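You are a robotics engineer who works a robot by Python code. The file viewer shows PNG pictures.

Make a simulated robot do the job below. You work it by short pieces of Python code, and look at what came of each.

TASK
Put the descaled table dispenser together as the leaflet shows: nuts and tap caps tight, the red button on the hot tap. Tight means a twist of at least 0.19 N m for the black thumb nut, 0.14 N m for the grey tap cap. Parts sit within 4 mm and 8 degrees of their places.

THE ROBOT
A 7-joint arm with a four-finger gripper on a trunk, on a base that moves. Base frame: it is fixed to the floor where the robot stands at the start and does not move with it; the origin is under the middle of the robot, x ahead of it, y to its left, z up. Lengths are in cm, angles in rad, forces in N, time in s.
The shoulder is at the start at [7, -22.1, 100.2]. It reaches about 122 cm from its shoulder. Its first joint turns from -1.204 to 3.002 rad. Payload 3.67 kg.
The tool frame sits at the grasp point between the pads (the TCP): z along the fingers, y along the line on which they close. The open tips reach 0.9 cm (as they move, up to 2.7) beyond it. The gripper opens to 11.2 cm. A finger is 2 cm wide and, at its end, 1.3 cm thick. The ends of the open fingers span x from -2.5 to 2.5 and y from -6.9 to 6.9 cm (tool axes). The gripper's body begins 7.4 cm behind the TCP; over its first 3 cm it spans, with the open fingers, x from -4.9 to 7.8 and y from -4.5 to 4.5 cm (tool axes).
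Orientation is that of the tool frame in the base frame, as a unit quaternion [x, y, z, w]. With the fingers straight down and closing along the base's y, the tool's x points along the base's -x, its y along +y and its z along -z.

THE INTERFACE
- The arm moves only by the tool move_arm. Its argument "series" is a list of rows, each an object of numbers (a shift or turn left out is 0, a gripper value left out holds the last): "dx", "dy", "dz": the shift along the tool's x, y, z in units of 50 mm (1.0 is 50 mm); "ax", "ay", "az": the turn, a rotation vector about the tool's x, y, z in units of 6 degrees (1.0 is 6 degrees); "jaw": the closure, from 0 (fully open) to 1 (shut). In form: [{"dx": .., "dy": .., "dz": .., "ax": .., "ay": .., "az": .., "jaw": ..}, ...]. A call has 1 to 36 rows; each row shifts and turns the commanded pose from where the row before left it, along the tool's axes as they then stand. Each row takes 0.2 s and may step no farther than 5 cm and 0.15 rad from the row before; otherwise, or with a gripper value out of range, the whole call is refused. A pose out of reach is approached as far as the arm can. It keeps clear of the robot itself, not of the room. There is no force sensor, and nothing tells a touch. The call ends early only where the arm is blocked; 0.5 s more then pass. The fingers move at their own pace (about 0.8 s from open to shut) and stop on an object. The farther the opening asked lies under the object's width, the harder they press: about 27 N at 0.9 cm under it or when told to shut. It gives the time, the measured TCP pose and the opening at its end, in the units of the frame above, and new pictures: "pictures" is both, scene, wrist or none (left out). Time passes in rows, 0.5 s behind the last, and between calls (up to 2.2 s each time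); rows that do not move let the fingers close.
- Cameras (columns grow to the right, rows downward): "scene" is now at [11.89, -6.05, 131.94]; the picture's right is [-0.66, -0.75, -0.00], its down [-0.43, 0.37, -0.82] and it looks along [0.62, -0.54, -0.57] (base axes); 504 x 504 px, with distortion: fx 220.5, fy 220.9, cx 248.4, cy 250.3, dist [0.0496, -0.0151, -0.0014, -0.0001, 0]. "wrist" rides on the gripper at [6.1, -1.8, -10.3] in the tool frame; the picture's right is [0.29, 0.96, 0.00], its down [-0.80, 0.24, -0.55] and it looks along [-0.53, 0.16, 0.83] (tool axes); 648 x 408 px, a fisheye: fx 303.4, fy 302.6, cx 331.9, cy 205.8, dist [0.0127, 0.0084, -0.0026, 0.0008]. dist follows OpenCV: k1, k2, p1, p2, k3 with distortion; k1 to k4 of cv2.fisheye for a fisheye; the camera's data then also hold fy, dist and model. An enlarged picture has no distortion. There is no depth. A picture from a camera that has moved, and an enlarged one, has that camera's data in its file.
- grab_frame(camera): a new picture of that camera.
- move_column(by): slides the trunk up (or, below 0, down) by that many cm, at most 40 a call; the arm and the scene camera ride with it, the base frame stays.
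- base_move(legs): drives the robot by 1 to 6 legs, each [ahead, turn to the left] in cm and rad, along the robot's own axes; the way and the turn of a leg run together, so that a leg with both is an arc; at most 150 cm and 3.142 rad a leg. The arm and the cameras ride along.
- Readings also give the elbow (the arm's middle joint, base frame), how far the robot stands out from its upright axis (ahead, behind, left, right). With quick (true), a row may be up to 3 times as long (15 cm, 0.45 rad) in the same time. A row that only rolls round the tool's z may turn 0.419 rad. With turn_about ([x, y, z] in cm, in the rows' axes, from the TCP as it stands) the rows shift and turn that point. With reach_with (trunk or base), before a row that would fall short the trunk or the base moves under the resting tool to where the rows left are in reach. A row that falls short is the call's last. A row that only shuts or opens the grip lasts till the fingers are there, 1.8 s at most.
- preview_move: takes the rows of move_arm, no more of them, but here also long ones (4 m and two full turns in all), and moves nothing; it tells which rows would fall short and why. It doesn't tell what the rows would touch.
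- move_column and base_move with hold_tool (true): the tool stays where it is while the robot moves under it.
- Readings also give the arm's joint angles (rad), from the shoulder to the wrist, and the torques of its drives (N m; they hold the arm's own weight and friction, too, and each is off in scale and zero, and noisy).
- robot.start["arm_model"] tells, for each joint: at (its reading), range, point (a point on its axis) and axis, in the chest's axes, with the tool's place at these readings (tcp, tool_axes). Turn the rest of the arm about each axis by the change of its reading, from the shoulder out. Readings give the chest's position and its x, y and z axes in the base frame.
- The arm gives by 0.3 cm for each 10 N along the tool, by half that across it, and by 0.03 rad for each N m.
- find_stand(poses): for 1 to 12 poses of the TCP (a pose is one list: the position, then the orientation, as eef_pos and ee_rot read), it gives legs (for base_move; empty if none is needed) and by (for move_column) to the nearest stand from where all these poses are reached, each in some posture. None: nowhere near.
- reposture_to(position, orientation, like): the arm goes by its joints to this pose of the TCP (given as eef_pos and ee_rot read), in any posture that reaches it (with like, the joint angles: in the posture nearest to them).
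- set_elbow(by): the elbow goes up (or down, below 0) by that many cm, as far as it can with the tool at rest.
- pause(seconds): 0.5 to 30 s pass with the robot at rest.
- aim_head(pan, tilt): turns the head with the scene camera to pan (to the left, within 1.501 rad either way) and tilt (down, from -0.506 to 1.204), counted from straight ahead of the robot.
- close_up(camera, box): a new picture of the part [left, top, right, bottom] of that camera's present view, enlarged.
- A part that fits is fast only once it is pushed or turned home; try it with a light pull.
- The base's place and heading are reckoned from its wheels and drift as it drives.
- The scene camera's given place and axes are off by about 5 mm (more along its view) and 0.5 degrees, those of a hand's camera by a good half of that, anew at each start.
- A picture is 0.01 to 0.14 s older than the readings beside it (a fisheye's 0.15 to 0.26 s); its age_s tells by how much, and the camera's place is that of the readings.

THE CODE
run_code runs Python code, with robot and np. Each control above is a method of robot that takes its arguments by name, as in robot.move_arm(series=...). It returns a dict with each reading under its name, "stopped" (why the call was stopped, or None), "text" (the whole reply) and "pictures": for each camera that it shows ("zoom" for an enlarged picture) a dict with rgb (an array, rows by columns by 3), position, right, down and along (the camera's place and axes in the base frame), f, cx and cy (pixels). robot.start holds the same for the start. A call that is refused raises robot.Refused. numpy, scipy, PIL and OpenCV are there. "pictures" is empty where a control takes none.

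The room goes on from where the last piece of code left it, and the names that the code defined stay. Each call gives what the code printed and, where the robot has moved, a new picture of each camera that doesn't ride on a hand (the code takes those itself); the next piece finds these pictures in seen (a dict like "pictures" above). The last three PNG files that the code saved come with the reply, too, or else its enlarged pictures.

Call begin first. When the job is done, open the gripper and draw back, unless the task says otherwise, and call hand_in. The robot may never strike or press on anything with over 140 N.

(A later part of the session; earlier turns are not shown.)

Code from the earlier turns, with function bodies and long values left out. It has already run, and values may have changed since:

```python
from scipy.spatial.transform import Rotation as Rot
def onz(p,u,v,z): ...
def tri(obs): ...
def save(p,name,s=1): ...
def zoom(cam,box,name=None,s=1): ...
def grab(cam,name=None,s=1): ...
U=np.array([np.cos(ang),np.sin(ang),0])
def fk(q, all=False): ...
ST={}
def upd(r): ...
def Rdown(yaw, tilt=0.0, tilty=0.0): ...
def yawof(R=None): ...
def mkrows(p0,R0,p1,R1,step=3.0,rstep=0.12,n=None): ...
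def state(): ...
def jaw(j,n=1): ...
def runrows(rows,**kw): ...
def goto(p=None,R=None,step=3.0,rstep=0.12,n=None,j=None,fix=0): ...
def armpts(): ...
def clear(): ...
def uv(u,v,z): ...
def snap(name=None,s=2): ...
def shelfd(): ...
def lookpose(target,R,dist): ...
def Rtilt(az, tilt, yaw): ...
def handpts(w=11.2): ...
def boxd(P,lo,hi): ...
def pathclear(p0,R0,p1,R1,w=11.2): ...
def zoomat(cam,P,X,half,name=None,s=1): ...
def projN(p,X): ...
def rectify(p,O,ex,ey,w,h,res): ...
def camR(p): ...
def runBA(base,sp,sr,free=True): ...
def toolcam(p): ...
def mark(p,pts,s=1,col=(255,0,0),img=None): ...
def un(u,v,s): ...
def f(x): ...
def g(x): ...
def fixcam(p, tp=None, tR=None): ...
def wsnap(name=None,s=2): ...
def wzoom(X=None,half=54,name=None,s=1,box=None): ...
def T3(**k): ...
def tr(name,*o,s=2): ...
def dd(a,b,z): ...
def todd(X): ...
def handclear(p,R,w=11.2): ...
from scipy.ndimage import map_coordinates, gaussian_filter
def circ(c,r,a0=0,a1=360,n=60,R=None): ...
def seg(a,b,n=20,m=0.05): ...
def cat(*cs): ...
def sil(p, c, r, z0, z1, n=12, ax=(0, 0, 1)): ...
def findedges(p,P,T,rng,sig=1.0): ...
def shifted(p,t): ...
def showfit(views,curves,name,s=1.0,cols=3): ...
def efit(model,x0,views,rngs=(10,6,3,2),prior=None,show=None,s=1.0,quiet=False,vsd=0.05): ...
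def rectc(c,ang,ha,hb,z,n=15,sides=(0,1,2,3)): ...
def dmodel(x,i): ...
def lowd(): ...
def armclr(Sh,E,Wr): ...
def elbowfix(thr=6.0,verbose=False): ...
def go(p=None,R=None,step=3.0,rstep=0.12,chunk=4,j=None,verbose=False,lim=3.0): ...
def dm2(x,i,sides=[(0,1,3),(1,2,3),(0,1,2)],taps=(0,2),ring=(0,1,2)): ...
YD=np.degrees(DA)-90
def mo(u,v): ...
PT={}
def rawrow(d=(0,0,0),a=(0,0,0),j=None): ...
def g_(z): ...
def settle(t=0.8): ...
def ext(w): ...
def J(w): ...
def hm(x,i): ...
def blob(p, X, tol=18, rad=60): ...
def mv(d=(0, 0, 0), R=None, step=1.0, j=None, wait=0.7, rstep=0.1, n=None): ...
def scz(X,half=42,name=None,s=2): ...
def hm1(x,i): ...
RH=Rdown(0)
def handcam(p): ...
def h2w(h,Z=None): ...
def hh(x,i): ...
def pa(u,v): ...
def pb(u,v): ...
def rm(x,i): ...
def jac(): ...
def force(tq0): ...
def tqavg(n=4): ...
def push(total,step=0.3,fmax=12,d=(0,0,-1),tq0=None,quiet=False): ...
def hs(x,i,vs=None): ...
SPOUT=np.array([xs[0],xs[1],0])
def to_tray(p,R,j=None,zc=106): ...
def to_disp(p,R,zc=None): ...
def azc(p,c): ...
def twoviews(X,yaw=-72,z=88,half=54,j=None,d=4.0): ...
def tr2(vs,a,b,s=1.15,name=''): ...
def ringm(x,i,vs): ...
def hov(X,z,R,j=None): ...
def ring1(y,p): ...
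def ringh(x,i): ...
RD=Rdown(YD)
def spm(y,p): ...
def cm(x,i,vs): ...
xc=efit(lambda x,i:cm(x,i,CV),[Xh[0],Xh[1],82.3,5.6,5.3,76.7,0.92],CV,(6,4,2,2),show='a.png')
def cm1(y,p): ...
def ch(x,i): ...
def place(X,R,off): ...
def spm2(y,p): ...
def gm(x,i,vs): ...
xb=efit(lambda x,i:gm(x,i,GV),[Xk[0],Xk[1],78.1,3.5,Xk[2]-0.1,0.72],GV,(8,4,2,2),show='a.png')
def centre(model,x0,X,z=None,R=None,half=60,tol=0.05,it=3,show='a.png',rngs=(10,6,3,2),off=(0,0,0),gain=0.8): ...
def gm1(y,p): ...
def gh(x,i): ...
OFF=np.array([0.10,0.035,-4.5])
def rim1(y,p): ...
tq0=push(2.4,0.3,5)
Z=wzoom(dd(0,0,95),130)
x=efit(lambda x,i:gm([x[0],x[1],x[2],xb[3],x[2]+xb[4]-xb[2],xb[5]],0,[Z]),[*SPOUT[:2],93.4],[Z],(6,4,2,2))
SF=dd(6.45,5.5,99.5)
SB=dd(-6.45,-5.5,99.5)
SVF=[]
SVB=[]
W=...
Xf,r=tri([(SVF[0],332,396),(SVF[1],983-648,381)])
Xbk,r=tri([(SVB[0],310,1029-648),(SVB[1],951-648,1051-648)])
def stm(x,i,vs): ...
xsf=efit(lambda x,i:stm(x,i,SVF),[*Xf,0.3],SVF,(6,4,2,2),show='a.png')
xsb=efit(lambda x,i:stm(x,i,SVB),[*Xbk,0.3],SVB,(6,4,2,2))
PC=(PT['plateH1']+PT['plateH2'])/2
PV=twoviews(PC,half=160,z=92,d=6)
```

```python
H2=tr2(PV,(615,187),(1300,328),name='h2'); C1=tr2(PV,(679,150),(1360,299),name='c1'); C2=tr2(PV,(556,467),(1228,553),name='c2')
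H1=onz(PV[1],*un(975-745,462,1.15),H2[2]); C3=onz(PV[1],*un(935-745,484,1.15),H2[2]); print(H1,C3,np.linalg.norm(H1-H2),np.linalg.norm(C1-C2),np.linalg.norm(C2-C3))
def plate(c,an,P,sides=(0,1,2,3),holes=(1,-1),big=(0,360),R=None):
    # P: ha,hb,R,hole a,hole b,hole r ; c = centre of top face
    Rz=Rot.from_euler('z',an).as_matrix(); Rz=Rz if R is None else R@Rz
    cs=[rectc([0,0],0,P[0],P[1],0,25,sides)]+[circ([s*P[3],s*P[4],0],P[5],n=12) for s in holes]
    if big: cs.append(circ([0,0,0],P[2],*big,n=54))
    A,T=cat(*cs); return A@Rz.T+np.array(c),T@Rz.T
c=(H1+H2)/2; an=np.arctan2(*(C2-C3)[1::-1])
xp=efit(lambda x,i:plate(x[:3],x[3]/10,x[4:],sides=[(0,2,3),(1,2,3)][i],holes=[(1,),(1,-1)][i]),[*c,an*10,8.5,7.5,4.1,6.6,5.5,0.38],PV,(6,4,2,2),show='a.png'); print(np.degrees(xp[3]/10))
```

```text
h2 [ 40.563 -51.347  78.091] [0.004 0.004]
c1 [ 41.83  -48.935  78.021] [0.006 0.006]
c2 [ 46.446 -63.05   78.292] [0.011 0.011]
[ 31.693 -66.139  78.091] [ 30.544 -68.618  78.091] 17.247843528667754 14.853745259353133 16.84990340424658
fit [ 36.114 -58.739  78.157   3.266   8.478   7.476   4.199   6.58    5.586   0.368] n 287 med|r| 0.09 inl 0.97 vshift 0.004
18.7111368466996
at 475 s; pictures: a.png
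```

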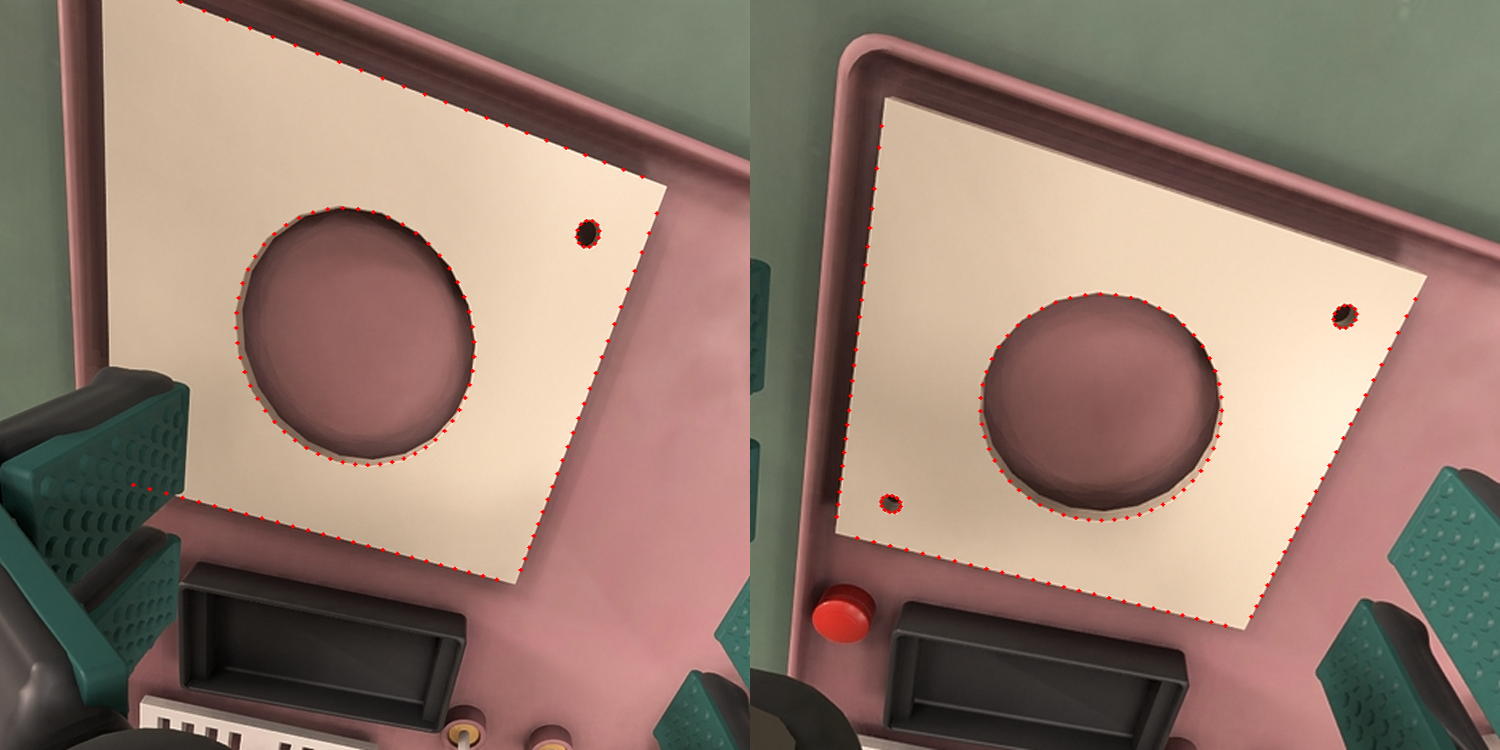

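```python
PP=np.array([8.48,7.48,4.2,6.59,5.59,0.37]); pa_=xp[3]/10
Rp=Rdown(np.degrees(pa_)-90); PO=np.array([0,-5.94,0])
p=np.r_[xp[:2],0]-Rp@RH.T@PO
go(np.r_[p[:2],92],Rp); hov(p,84,Rp,j=J(6.3)); settle()
def pm1(y,p): return plate([y[0],y[1],xp[2]],pa_,PP,sides=(0,3),holes=(1,),big=(90,250))
x=centre(pm1,xp,np.r_[xp[:2],78]+3*U,off=PO,half=170,it=1,R=Rp,tol=0.1,rngs=(6,4,2,2))
tq0=tqavg(2); mv([0,0,80.2-ST['Z']['TP'][2]]); print(force(tq0))
x=centre(pm1,x,np.r_[xp[:2],78]+3*U,off=PO,half=190,it=2,tol=0.08,z=80.2,rngs=(6,4,2,2)); save(ST['W'],'b.png',2); print(yawof(ST['Z']['TR'])+90,np.degrees(pa_))
scz(ST['p']-[0,0,2],name='c.png');
```

```text
fit [ 36.091 -58.729] n 106 med|r| 0.18 inl 0.94 
   err [ 0.048 -0.159  0.   ] TP [ 41.667 -56.66   84.309] tilt [-5.447  4.029]
fit [ 36.027 -58.697] n 105 med|r| 0.38 inl 0.72 
   err [0.012 0.03  0.   ] TP [ 41.636 -56.806  84.125] tilt [-5.842  4.539]
[-0.496  1.216 -0.524 -0.247 -0.108 -0.01 ]
fit [ 36.105 -58.745] n 108 med|r| 0.29 inl 0.96 
   err [ 0.049  0.151 -0.097] TP [ 41.675 -56.968  80.297] tilt [-5.722  4.374]
fit [ 36.1   -58.864] n 108 med|r| 0.25 inl 0.93 
   err [ 0.036  0.022 -0.024] TP [ 41.687 -56.97   80.224] tilt [-5.031  3.502]
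18.808945584325087 18.7111368466996
at 485 s; pictures: scene, a.png, b.png, c.png
```

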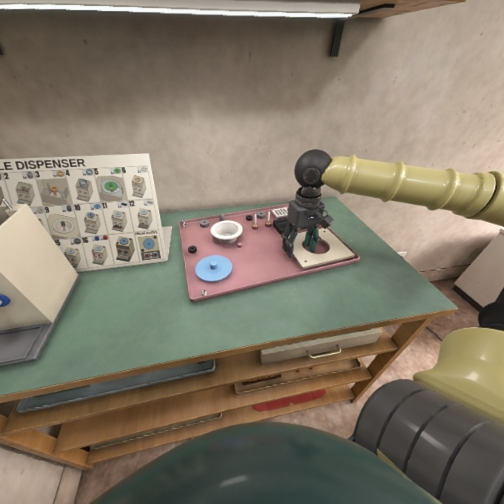

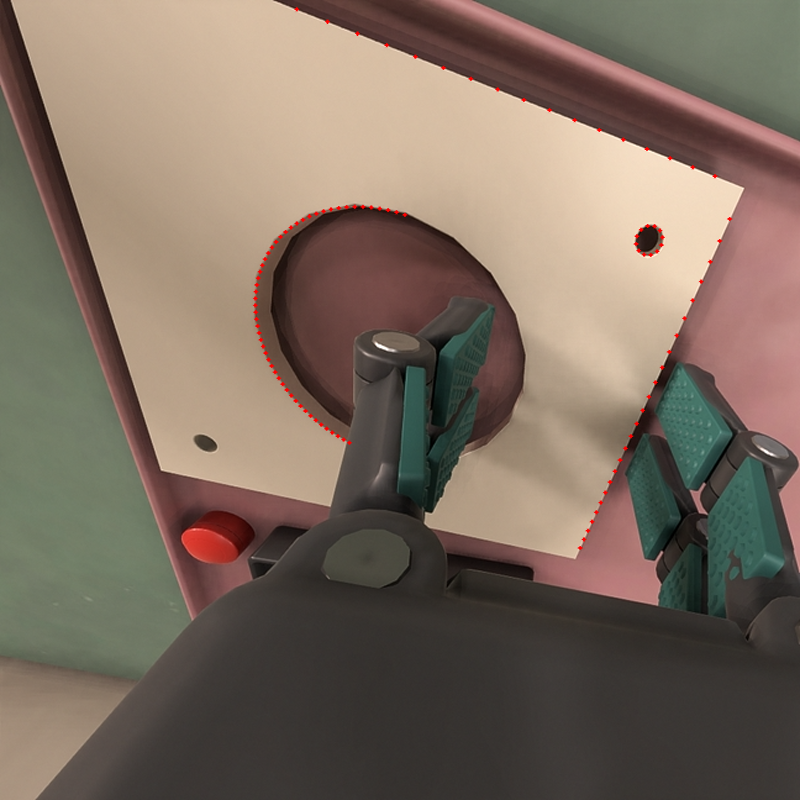

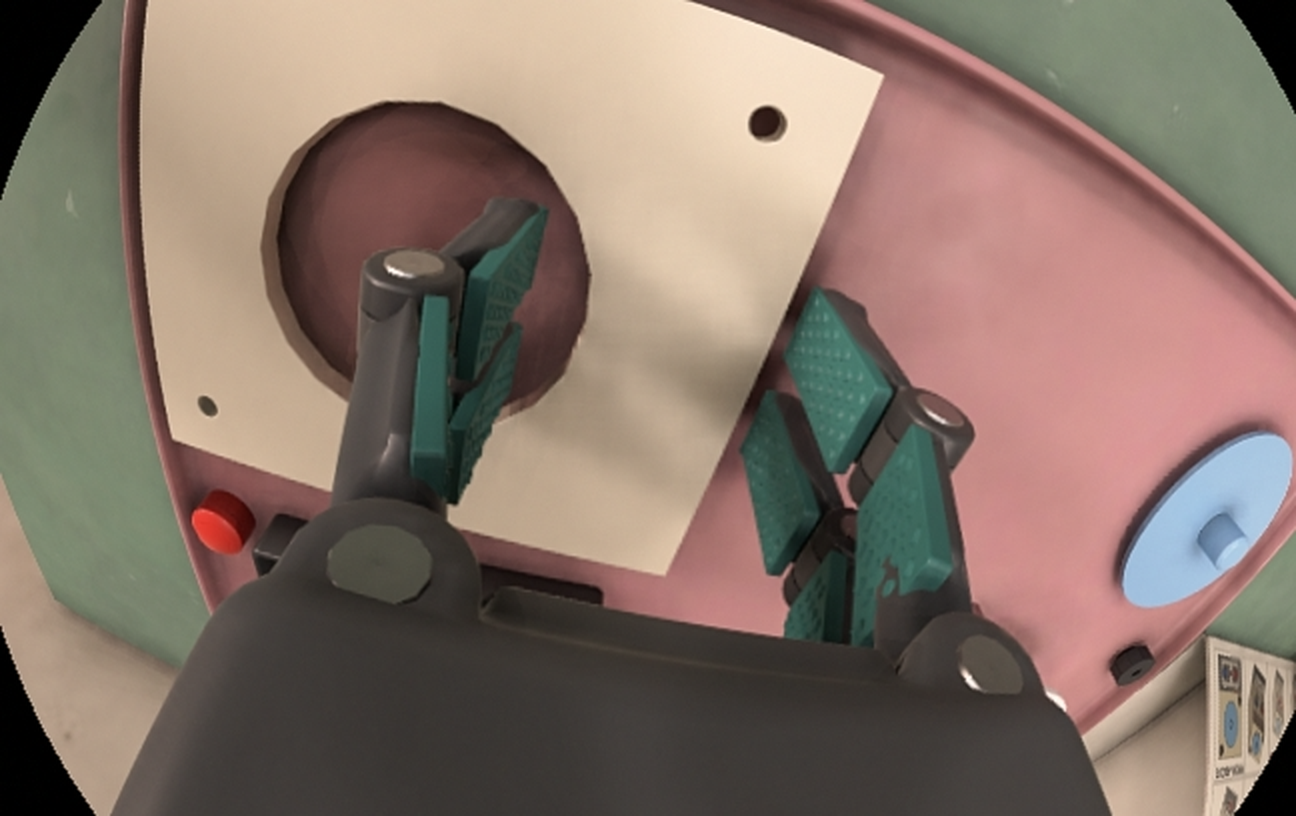

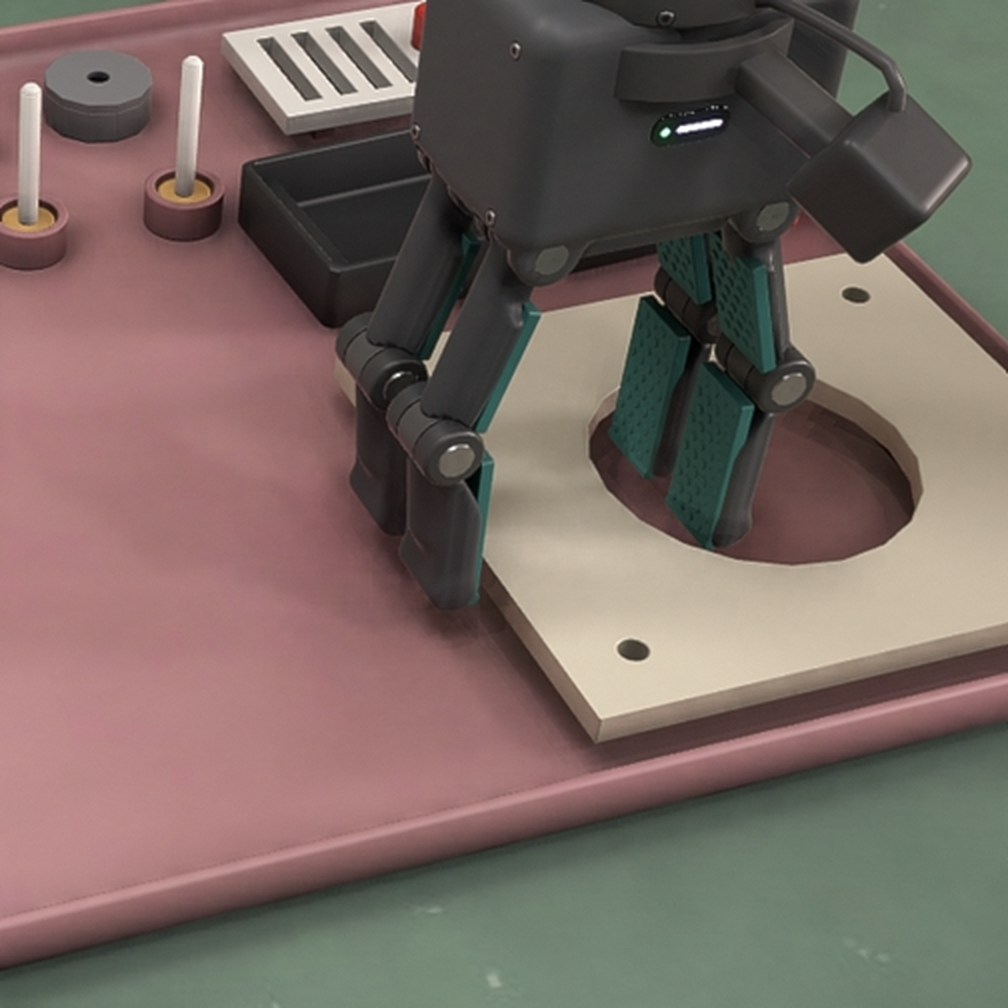

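```python
mv([0,0,-0.05]); jaw(J(5.3)); jaw(1); settle(); print(ST['w']); W=wsnap(); zg=W['TP'][2]; print(zg)
tq0=tqavg(2); mv([0,0,2],step=0.5); print(ST['w'],force(tq0))
def platefit(x0,show='a.png',rngs=(8,5,3,2)):
    W=wsnap(); Za=wzoom(box=[60,0,460,400]); Hc=handcam(Za)
    def ph(x,i):
        R=Rot.from_rotvec([x[4]/10,x[5]/10,0]).as_matrix()
        return cat(plate(x[:3],np.pi/2+x[3]/10,PP,sides=(0,1,3),holes=(1,-1),big=(90,230),R=R))
    x=efit(ph,x0,[Hc],rngs,prior=[1,1,.2,1,1,1],show=show); print('yaw,tilts deg',np.degrees(x[3:]/10)); return x
xg=platefit([0,-5.94,xp[2]-zg,0,0,0]); scz(ST['p']-[0,0,2]-4*U,name='c.png');
```

```text
5.0
80.13422210065212
5.0 [-0.25  -0.503  2.095 -0.099  0.083 -0.057]
fit [ 0.085 -6.005 -2.01   0.128  0.064 -0.052] n 146 med|r| 0.18 inl 0.97 
yaw,tilts deg [ 0.732  0.367 -0.297]
at 491 s; pictures: scene, a.png, c.png
```

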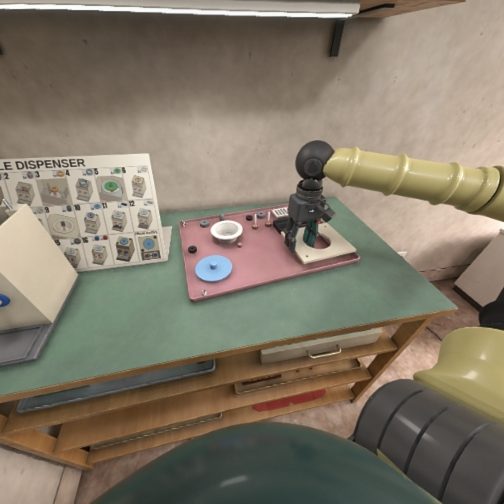

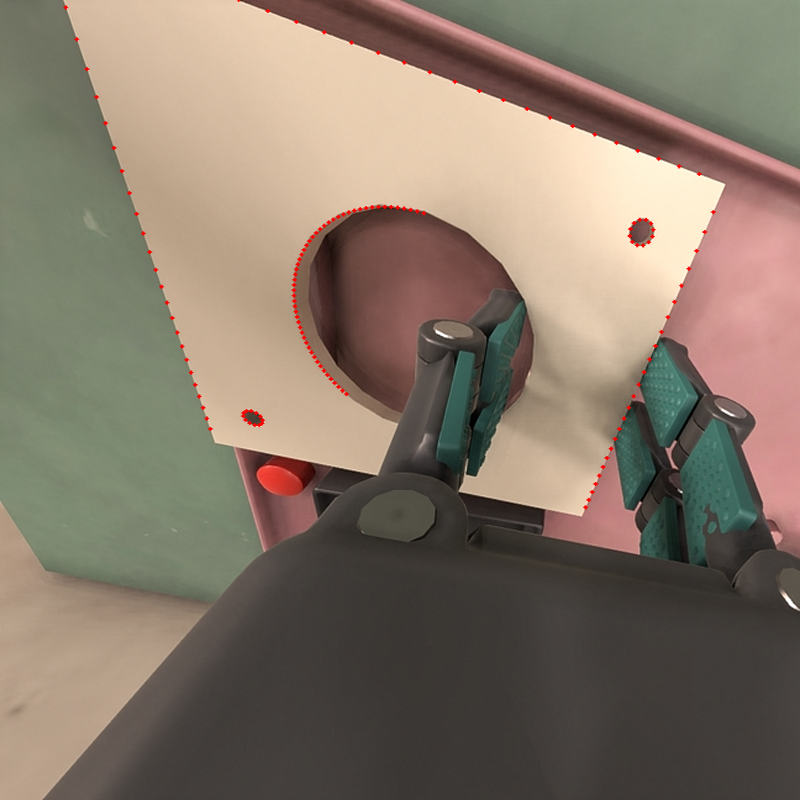

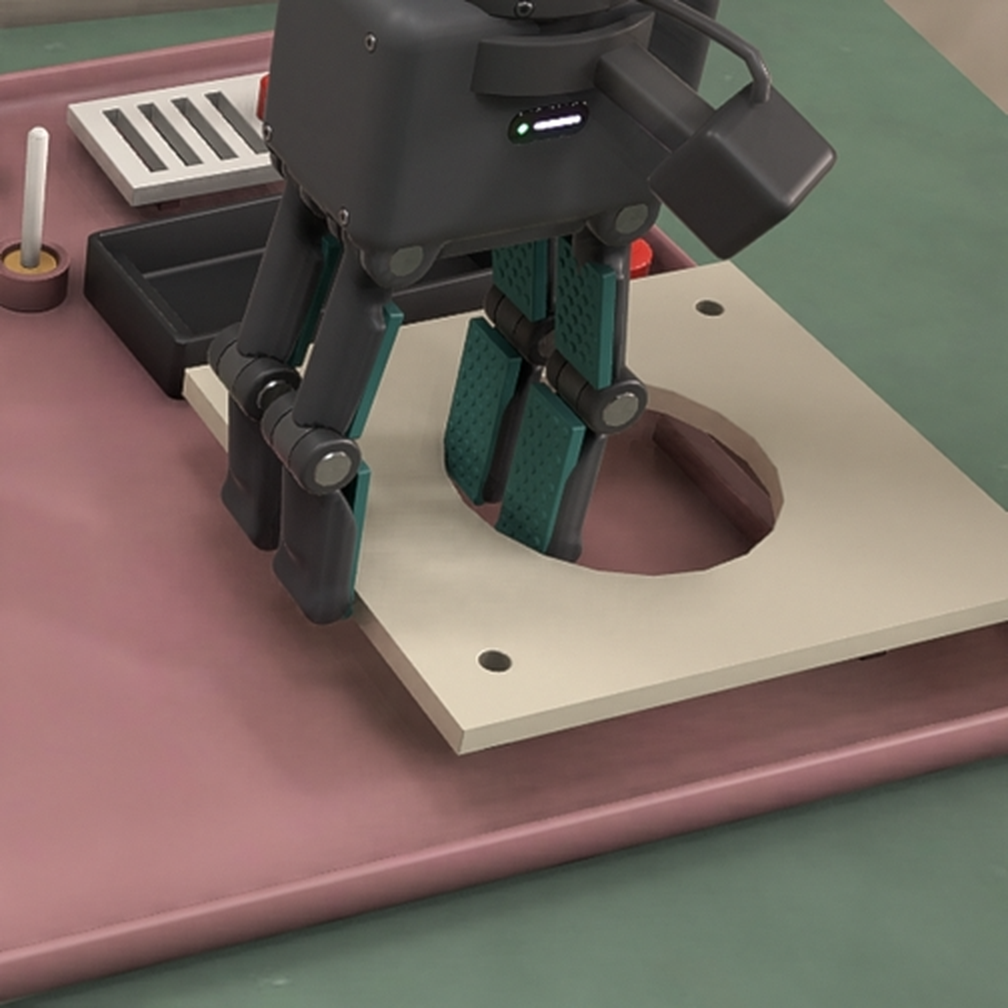

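```python
def plateR(xg,ang):
    # hand orientation that puts the held plate level at base angle ang
    Rin=Rot.from_rotvec([xg[4]/10,xg[5]/10,0]).as_matrix()@Rot.from_euler('z',np.pi/2+xg[3]/10).as_matrix()
    return Rot.from_euler('z',ang).as_matrix()@Rin.T@RH
upd(robot.aim_head(pan=0.55,tilt=0.45))
go(ST['p']+[0,0,12],step=2); go(uv(60,-58,99),step=2); go(uv(80,-54,106),step=2); settle()
xg=platefit(xg)
PCEN=np.array([109.70,-36.87,0]); pang=np.radians(12.85)
Rp=plateR(xg,pang); OFF=xg[:3].copy()
print(go(place(PCEN+[0,0,104],Rp,OFF),Rp,step=2)); go(place(PCEN+[0,0,102.0],Rp,OFF),Rp,step=1); settle(); state()
W=wsnap('b.png'); print(h2w(OFF,W))
def holeh(s): 
    Rin=Rot.from_rotvec([xg[4]/10,xg[5]/10,0]).as_matrix()@Rot.from_euler('z',np.pi/2+xg[3]/10).as_matrix()
    return xg[:3]+Rin@[s*PP[3],s*PP[4],0]
Z1=wzoom(h2w(holeh(1)),30); Z2=wzoom(h2w(holeh(-1)),30); save(np.hstack([Z1['rgb'],Z2['rgb']]),'a.png')
scz(dd(0,0,100),48,name='c.png');
```

```text
fit [ 0.092 -6.009 -2.01   0.13   0.062 -0.06 ] n 144 med|r| 0.15 inl 0.97 
yaw,tilts deg [ 0.747  0.355 -0.344]
10.406163379050696
t 511.5 p [115.42 -35.55 103.89] yaw -78.07 zaxis [-0.006  0.005 -1.   ] w 5.0 
  q [ 2.288 -0.173  1.215  1.084 -0.724 -1.555  1.407] tq [ 42.26  17.66  10.97 -14.69   0.11   0.09  -0.21] elbow [67.54, -35.1, 124.53] chest [53.79, 9.6, 92.02]
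[109.532 -36.809 101.902]
at 512 s; pictures: scene, b.png, a.png, c.png
```

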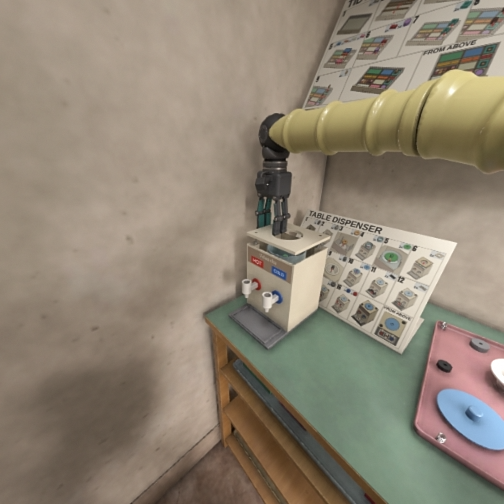

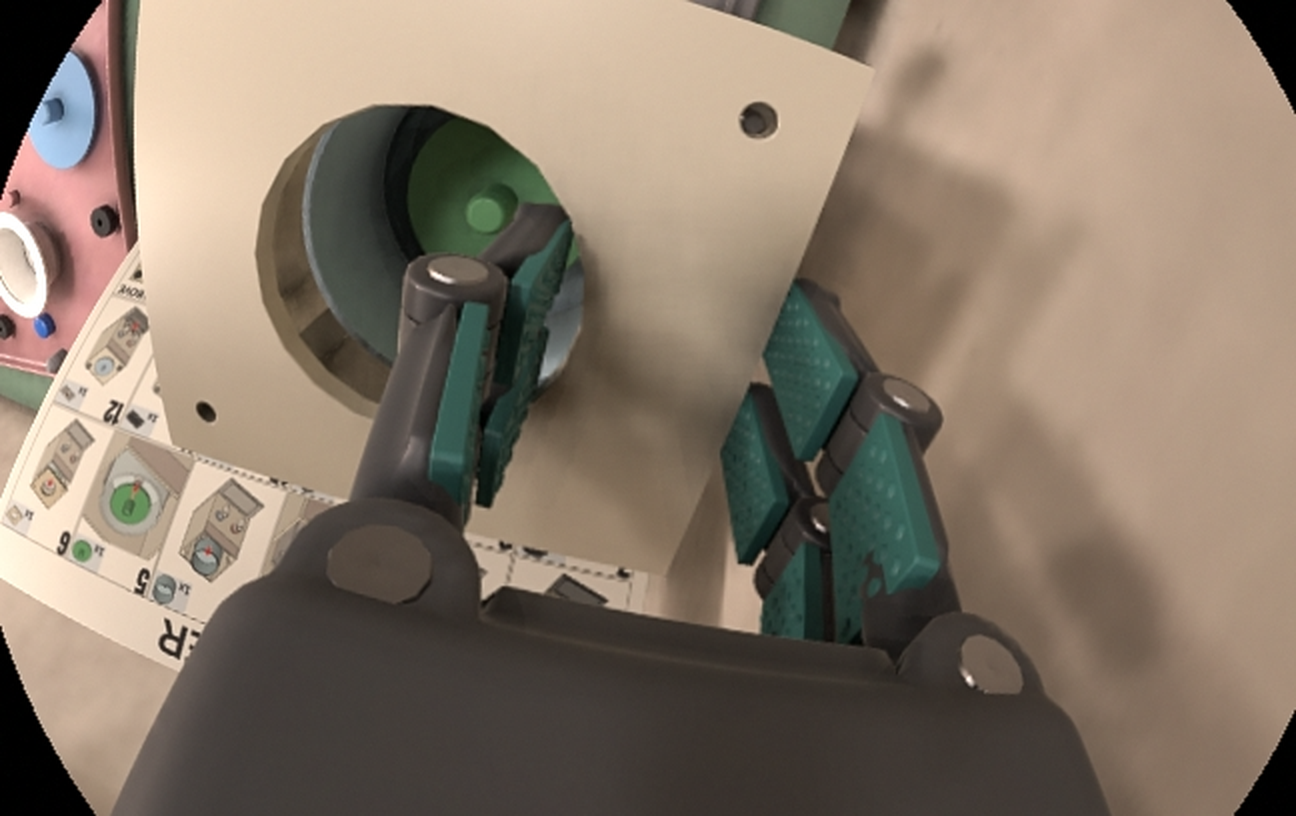

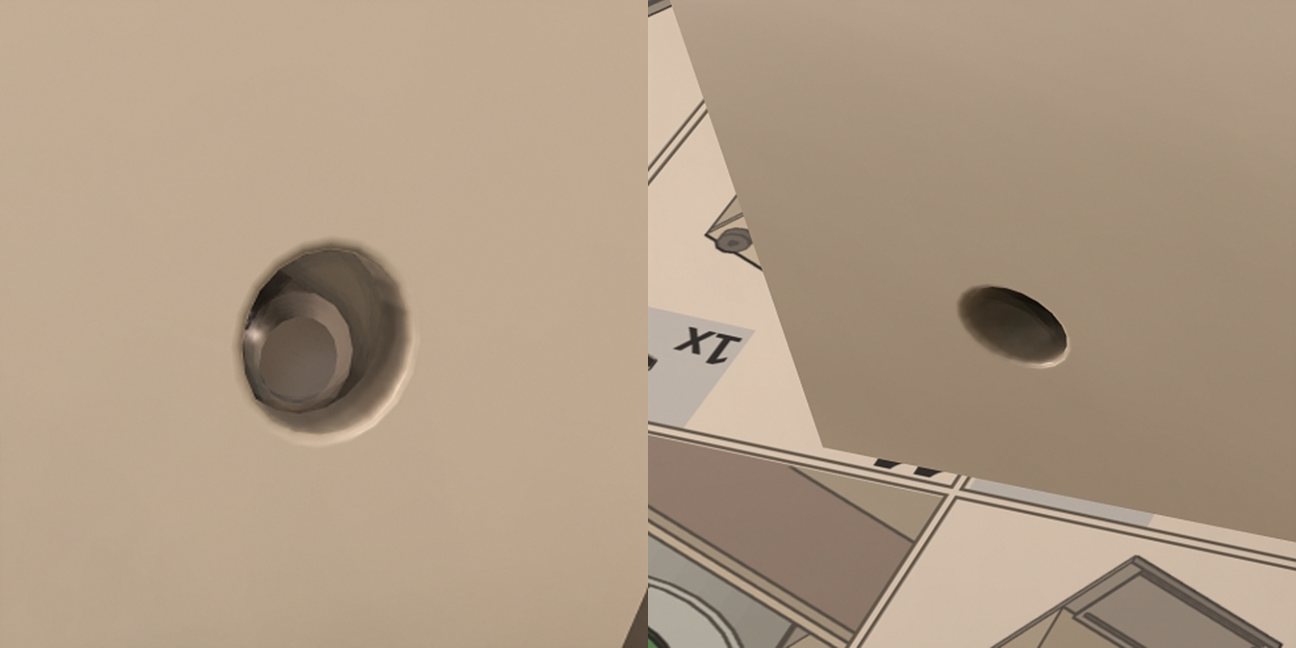

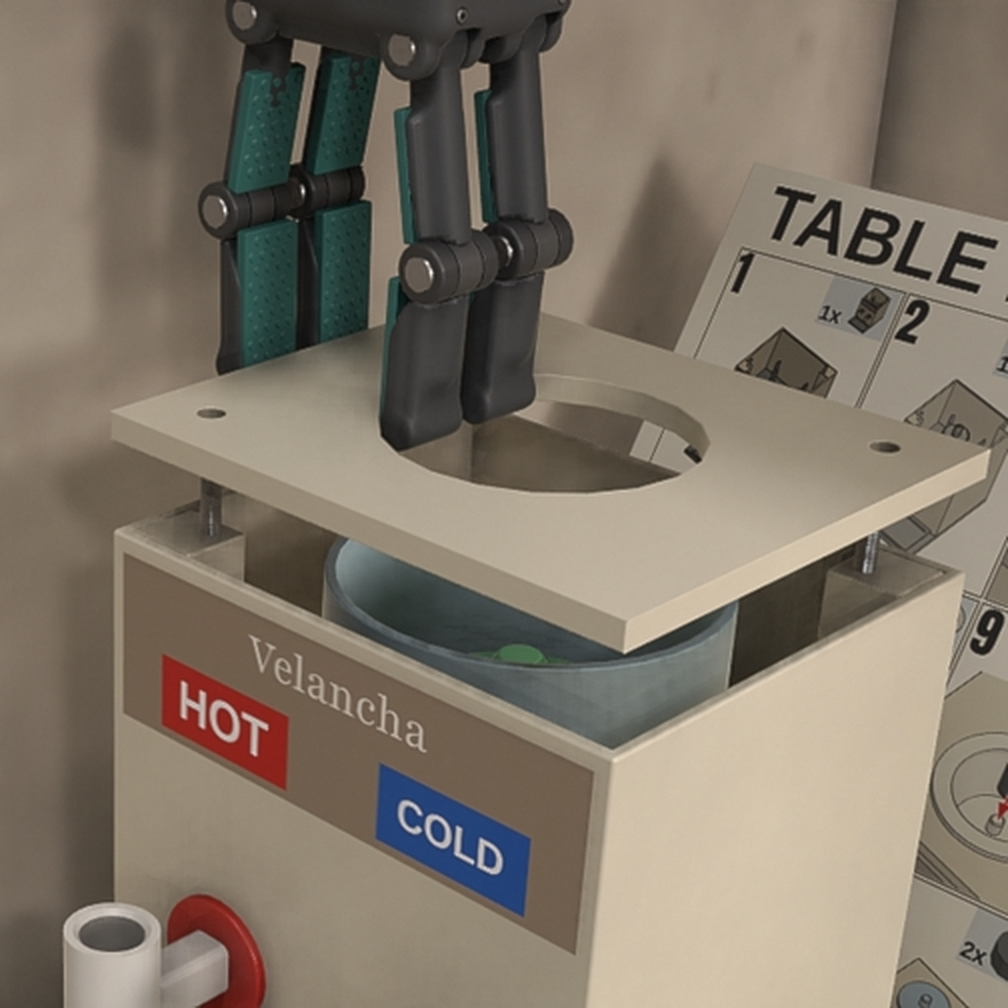

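```python
def platecheck(guess=None):
    W=wsnap(); Z1=wzoom(h2w(holeh(1)),30); Z3=wzoom(dd(-1.5,0,95),90)
    hF=h2w(holeh(1),Z1); hB=h2w(holeh(-1),Z1); c=h2w(OFF,Z1)
    g=xsf[:2] if guess is None else guess(Z1)
    s=efit(lambda x,i:circ([x[0],x[1],100.63],0.195,n=20),g,[Z1],(8,5,3,2),show='a.png')
    az=azc(Z3,SPOUT)
    k=efit(lambda x,i:cat(circ([x[0],x[1],93.4+xb[4]-xb[2]],xb[5],az+100,az+260,n=20),circ([x[0],x[1],93.4],xb[5],az-70,az+70,n=16)),[109.715,-36.88],[Z3],(8,5,3,2),show='b.png')
    print('stud',s,'hole',hF,'e',s-hF[:2],'\nknob',k,'plate c',c,'e',k-c[:2],'\nrear hole',hB,'rear stud',xsb[:3],'ang holes',np.degrees(np.arctan2(*(hF-hB)[1::-1])),'ang stud-knob',np.degrees(np.arctan2(*(s-k)[::-1])))
    return s,hF,k,c,hB
s,hF,k,c,hB=platecheck(lambda Z:onz(Z,298,358,100.63)[:2])
```

```text
fit [114.911 -30.051] n 20 med|r| 0.20 inl 0.90 
fit [109.772 -36.84 ] n 31 med|r| 0.56 inl 0.58 
stud [114.911 -30.051] hole [114.734 -29.908 101.91 ] e [ 0.177 -0.143] 
knob [109.772 -36.84 ] plate c [109.532 -36.809 101.902] e [ 0.239 -0.031] 
rear hole [104.331 -43.71  101.893] rear stud [104.513 -43.73  100.763] ang holes 52.993433668588054 ang stud-knob 52.87195042623403
at 512 s; pictures: a.png, b.png
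```

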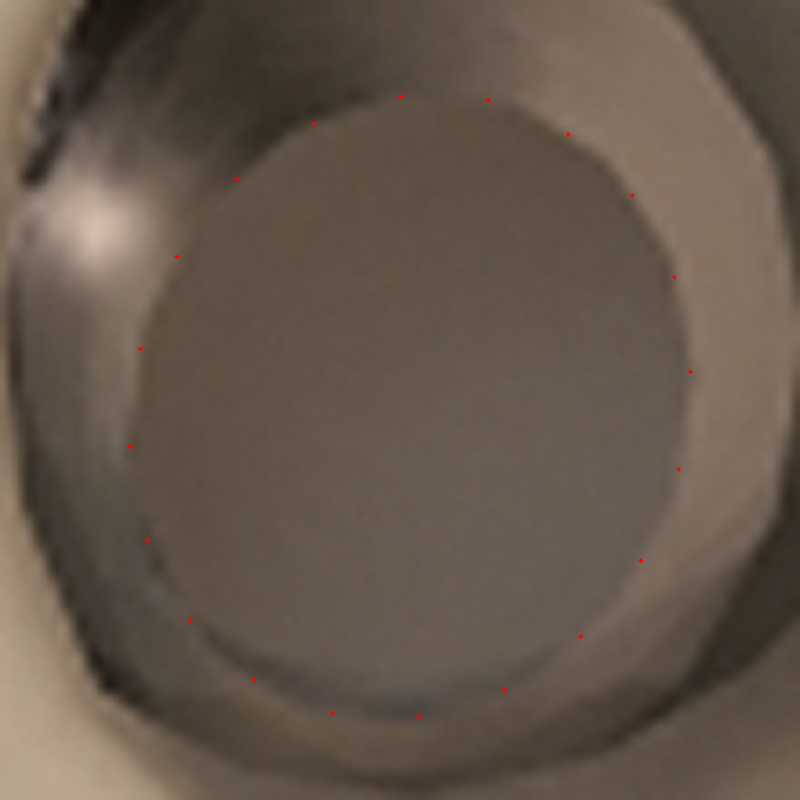

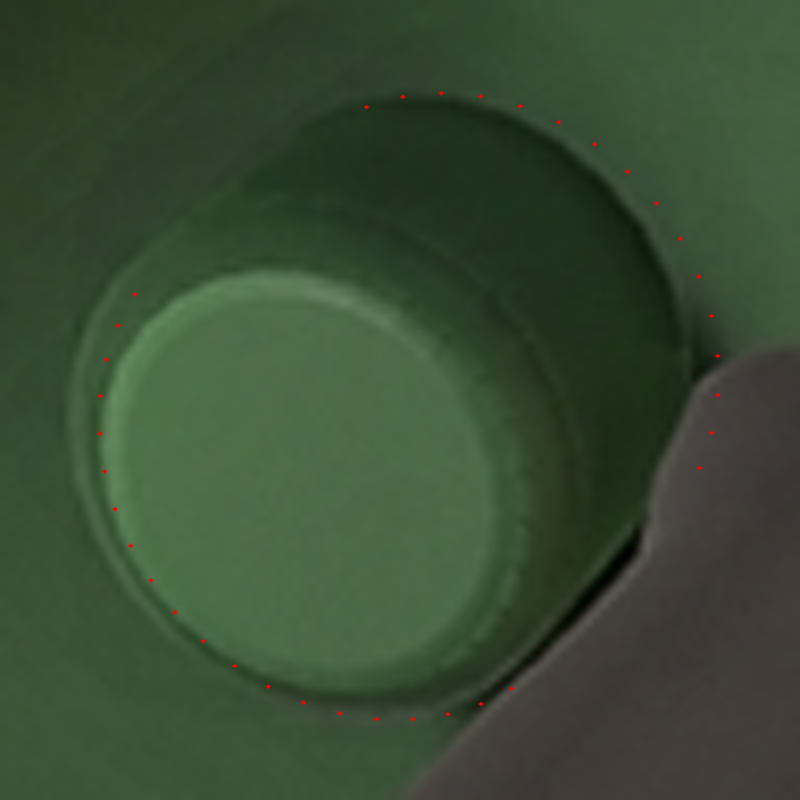

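```python
mv([0.15,-0.09,-0.15])
for it in range(3):
    W=wsnap(); Z1=wzoom(h2w(holeh(1)),30,'b.png'); hF=h2w(holeh(1),Z1); hB=h2w(holeh(-1),Z1)
    s=efit(lambda x,i:circ([x[0],x[1],100.63],0.195,n=20),xsf[:2],[Z1],(25,12,5,3,2),show='a.png'); e=s-hF[:2]+[0,0.03]
    print(e,hF,hB,xsb[:2]-hB[:2])
    if np.linalg.norm(e)<0.07 or it==2: break
    mv(np.r_[0.7*e,0])
tq0=push(1.5,0.25,3)
W=wsnap(); wzoom(h2w(holeh(1)),30,'b.png'); print(h2w(OFF,W)); scz(dd(0,0,100),48,name='c.png');
```

```text
fit [114.932 -30.054] n 9 med|r| 0.61 inl 0.78 
[ 0.091 -0.038] [114.842 -29.986 101.769] [104.439 -43.788 101.755] [0.074 0.058]
fit [114.915 -30.084] n 10 med|r| 0.60 inl 0.60 
[ 0.007 -0.021] [114.908 -30.032 101.749] [104.506 -43.834 101.736] [0.007 0.104]
  cmd 0.25 went 0.32 p [115.59 -35.64 103.35] F [-0.  -0.   0.3] M [ 0.01 -0.02 -0.  ] w 5.0
  cmd 0.50 went 0.53 p [115.57 -35.75 103.14] F [ 0.  -0.   0.3] M [ 0.01 -0.02  0.01] w 5.0
  cmd 0.75 went 0.76 p [115.54 -35.8  102.91] F [-0.   0.1  0.3] M [-0.04 -0.    0.04] w 5.0
  cmd 1.00 went 1.03 p [115.64 -35.73 102.64] F [ 0.2 -0.7  0.4] M [-0.05 -0.06 -0.04] w 5.0
  cmd 1.25 went 1.24 p [115.71 -35.7  102.43] F [ 0.9 -0.7 -0. ] M [-0.09  0.06 -0.02] w 5.0
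  cmd 1.50 went 1.50 p [115.73 -35.66 102.17] F [0.  0.2 0.2] M [-0.06  0.03  0.06] w 5.0
[109.79  -37.042 100.162]
at 522 s; pictures: scene, a.png, b.png, c.png
```

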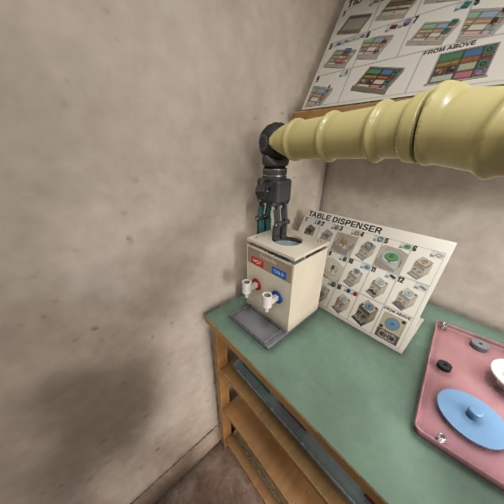

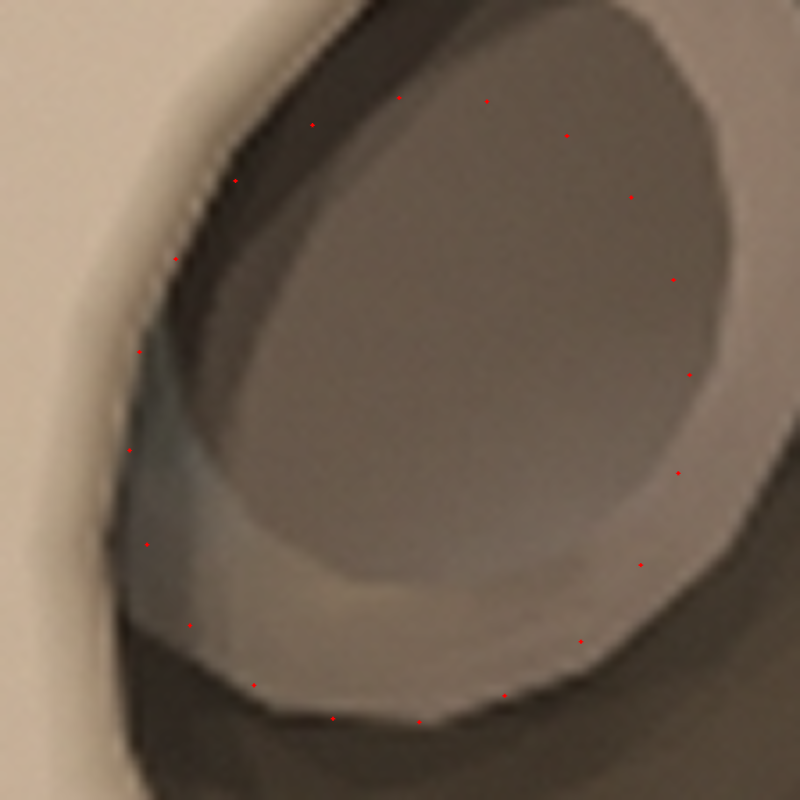

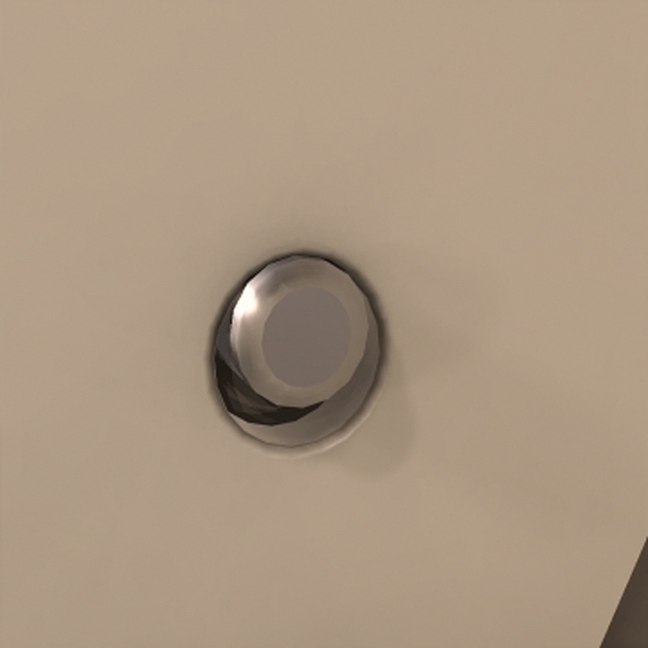

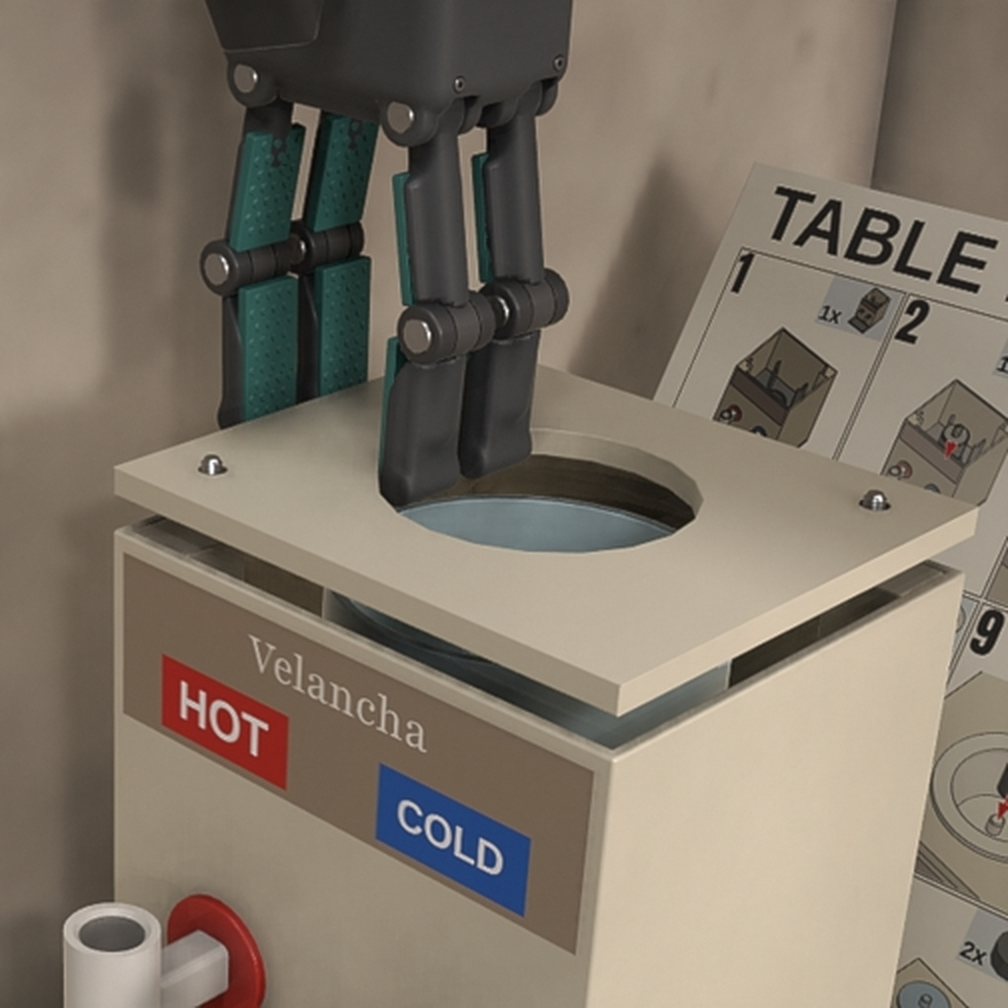

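```python
mv([-0.06,0.08,0]); push(1.5,0.25,5,tq0=tq0); W=wsnap(); print(h2w(OFF,W))
mv([0,0,0.15]); jaw(J(6.2)); settle(0.5); mv([0,0,4]); scz(dd(0,0,100),48,name='c.png')
def gsearch(model,x0,p,rad=0.35,stp=0.02):
    # coarse global search for the x,y of a model: best edge evidence along its curves
    I=gaussian_filter(p['rgb'].astype(float),(1.5,1.5,0)); gy,gx=np.gradient(I,axis=(0,1))
    P,T=model(np.array(x0[:2],float)); a=projN(p,P); t=projN(p,P+0.01*T)-a; t/=np.linalg.norm(t,axis=1)[:,None]; n=np.c_[-t[:,1],t[:,0]]
    Jx=(projN(p,P+[0.1,0,0])-a)*10; Jy=(projN(p,P+[0,0.1,0])-a)*10
    g=np.arange(-rad,rad+1e-6,stp); DX,DY=np.meshgrid(g,g); Q=a[None]+DX.ravel()[:,None,None]*Jx[None]+DY.ravel()[:,None,None]*Jy[None]
    H,Wd=I.shape[:2]; xi=np.clip(Q[...,0].round().astype(int),0,Wd-1); yi=np.clip(Q[...,1].round().astype(int),0,H-1)
    gn=np.linalg.norm(gx[yi,xi]*n[None,:,0,None]+gy[yi,xi]*n[None,:,1,None],axis=-1); gt=np.linalg.norm(gx[yi,xi]*t[None,:,0,None]+gy[yi,xi]*t[None,:,1,None],axis=-1)
    sc=np.tanh(np.maximum(gn-1.5*gt,0)/3).mean(1); k=sc.argmax()
    return np.array(x0[:2],float)+[DX.ravel()[k],DY.ravel()[k]],sc[k]
def locate(model,x0,Z,show='a.png',rad=0.4):
    x,sc=gsearch(lambda y:model(y,Z),x0,Z,rad)
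    x=efit(lambda y,i:model(y,Z),x,[Z],(4,3,2),show=show,quiet=True); ST['sc']=sc
    return x
def centre(model,x0,X,z=None,R=None,half=60,tol=0.05,it=3,show='a.png',off=(0,0,0),gain=0.8,rad=0.4):
    x=np.array(x0[:2],float)
    for k in range(it+1):
        W=wsnap(); Z=wzoom(X,half)
        x=locate(model,x,Z,show,rad)
        hp=h2w(off,Z); e=np.r_[x-hp[:2],0 if z is None else z-Z['TP'][2]]
        print('   at',x,'score %.2f'%ST['sc'],'err',e,'TP',Z['TP'],'tilt',(Z['TR'][:2,2]*1000).round(1))
        if (np.linalg.norm(e[:2])<tol and abs(e[2])<0.12) or k==it: break
        mv(e*[gain,gain,1],R if abs(e[2])>0.5 else None)
    ST['Z']=Z; ST['e']=e
    return x
upd(robot.aim_head(pan=0.1,tilt=0.55))
NA=PT['nutA']+[0,0,0.4]
to_tray(np.r_[NA[:2],90],Rdown(-72),j=J(8))
NV_=twoviews(NA,half=54,z=85,d=4)
save(np.hstack([v['rgb'] for v in NV_]),'a.png',1.15)
```

```text
cmd 0.25 went 0.26 p [115.75 -35.55 101.94] F [0.  0.  0.5] M [ 0.   -0.   -0.01] w 5.0
  cmd 0.50 went 0.54 p [115.46 -35.45 101.66] F [-0.2  0.1  0.4] M [-0.01 -0.01  0.  ] w 5.0
  cmd 0.75 went 0.80 p [115.51 -35.56 101.4 ] F [0.  0.9 0.4] M [-0.02  0.12 -0.1 ] w 5.0
  cmd 1.00 went 0.87 p [115.58 -35.53 101.33] F [0.2 0.8 0.2] M [ 0.07  0.02 -0.12] w 5.0
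  cmd 1.25 went 1.17 p [115.58 -35.51 101.03] F [-0.7  0.1 -2.4] M [0.13 0.1  0.04] w 5.0
  cmd 1.50 went 1.18 p [115.53 -35.53 101.02] F [ 0.5  0.6 -9.3] M [-0.06  0.03  0.03] w 5.0
[109.712 -36.901  99.121]
at 547 s; pictures: scene, c.png, a.png
```

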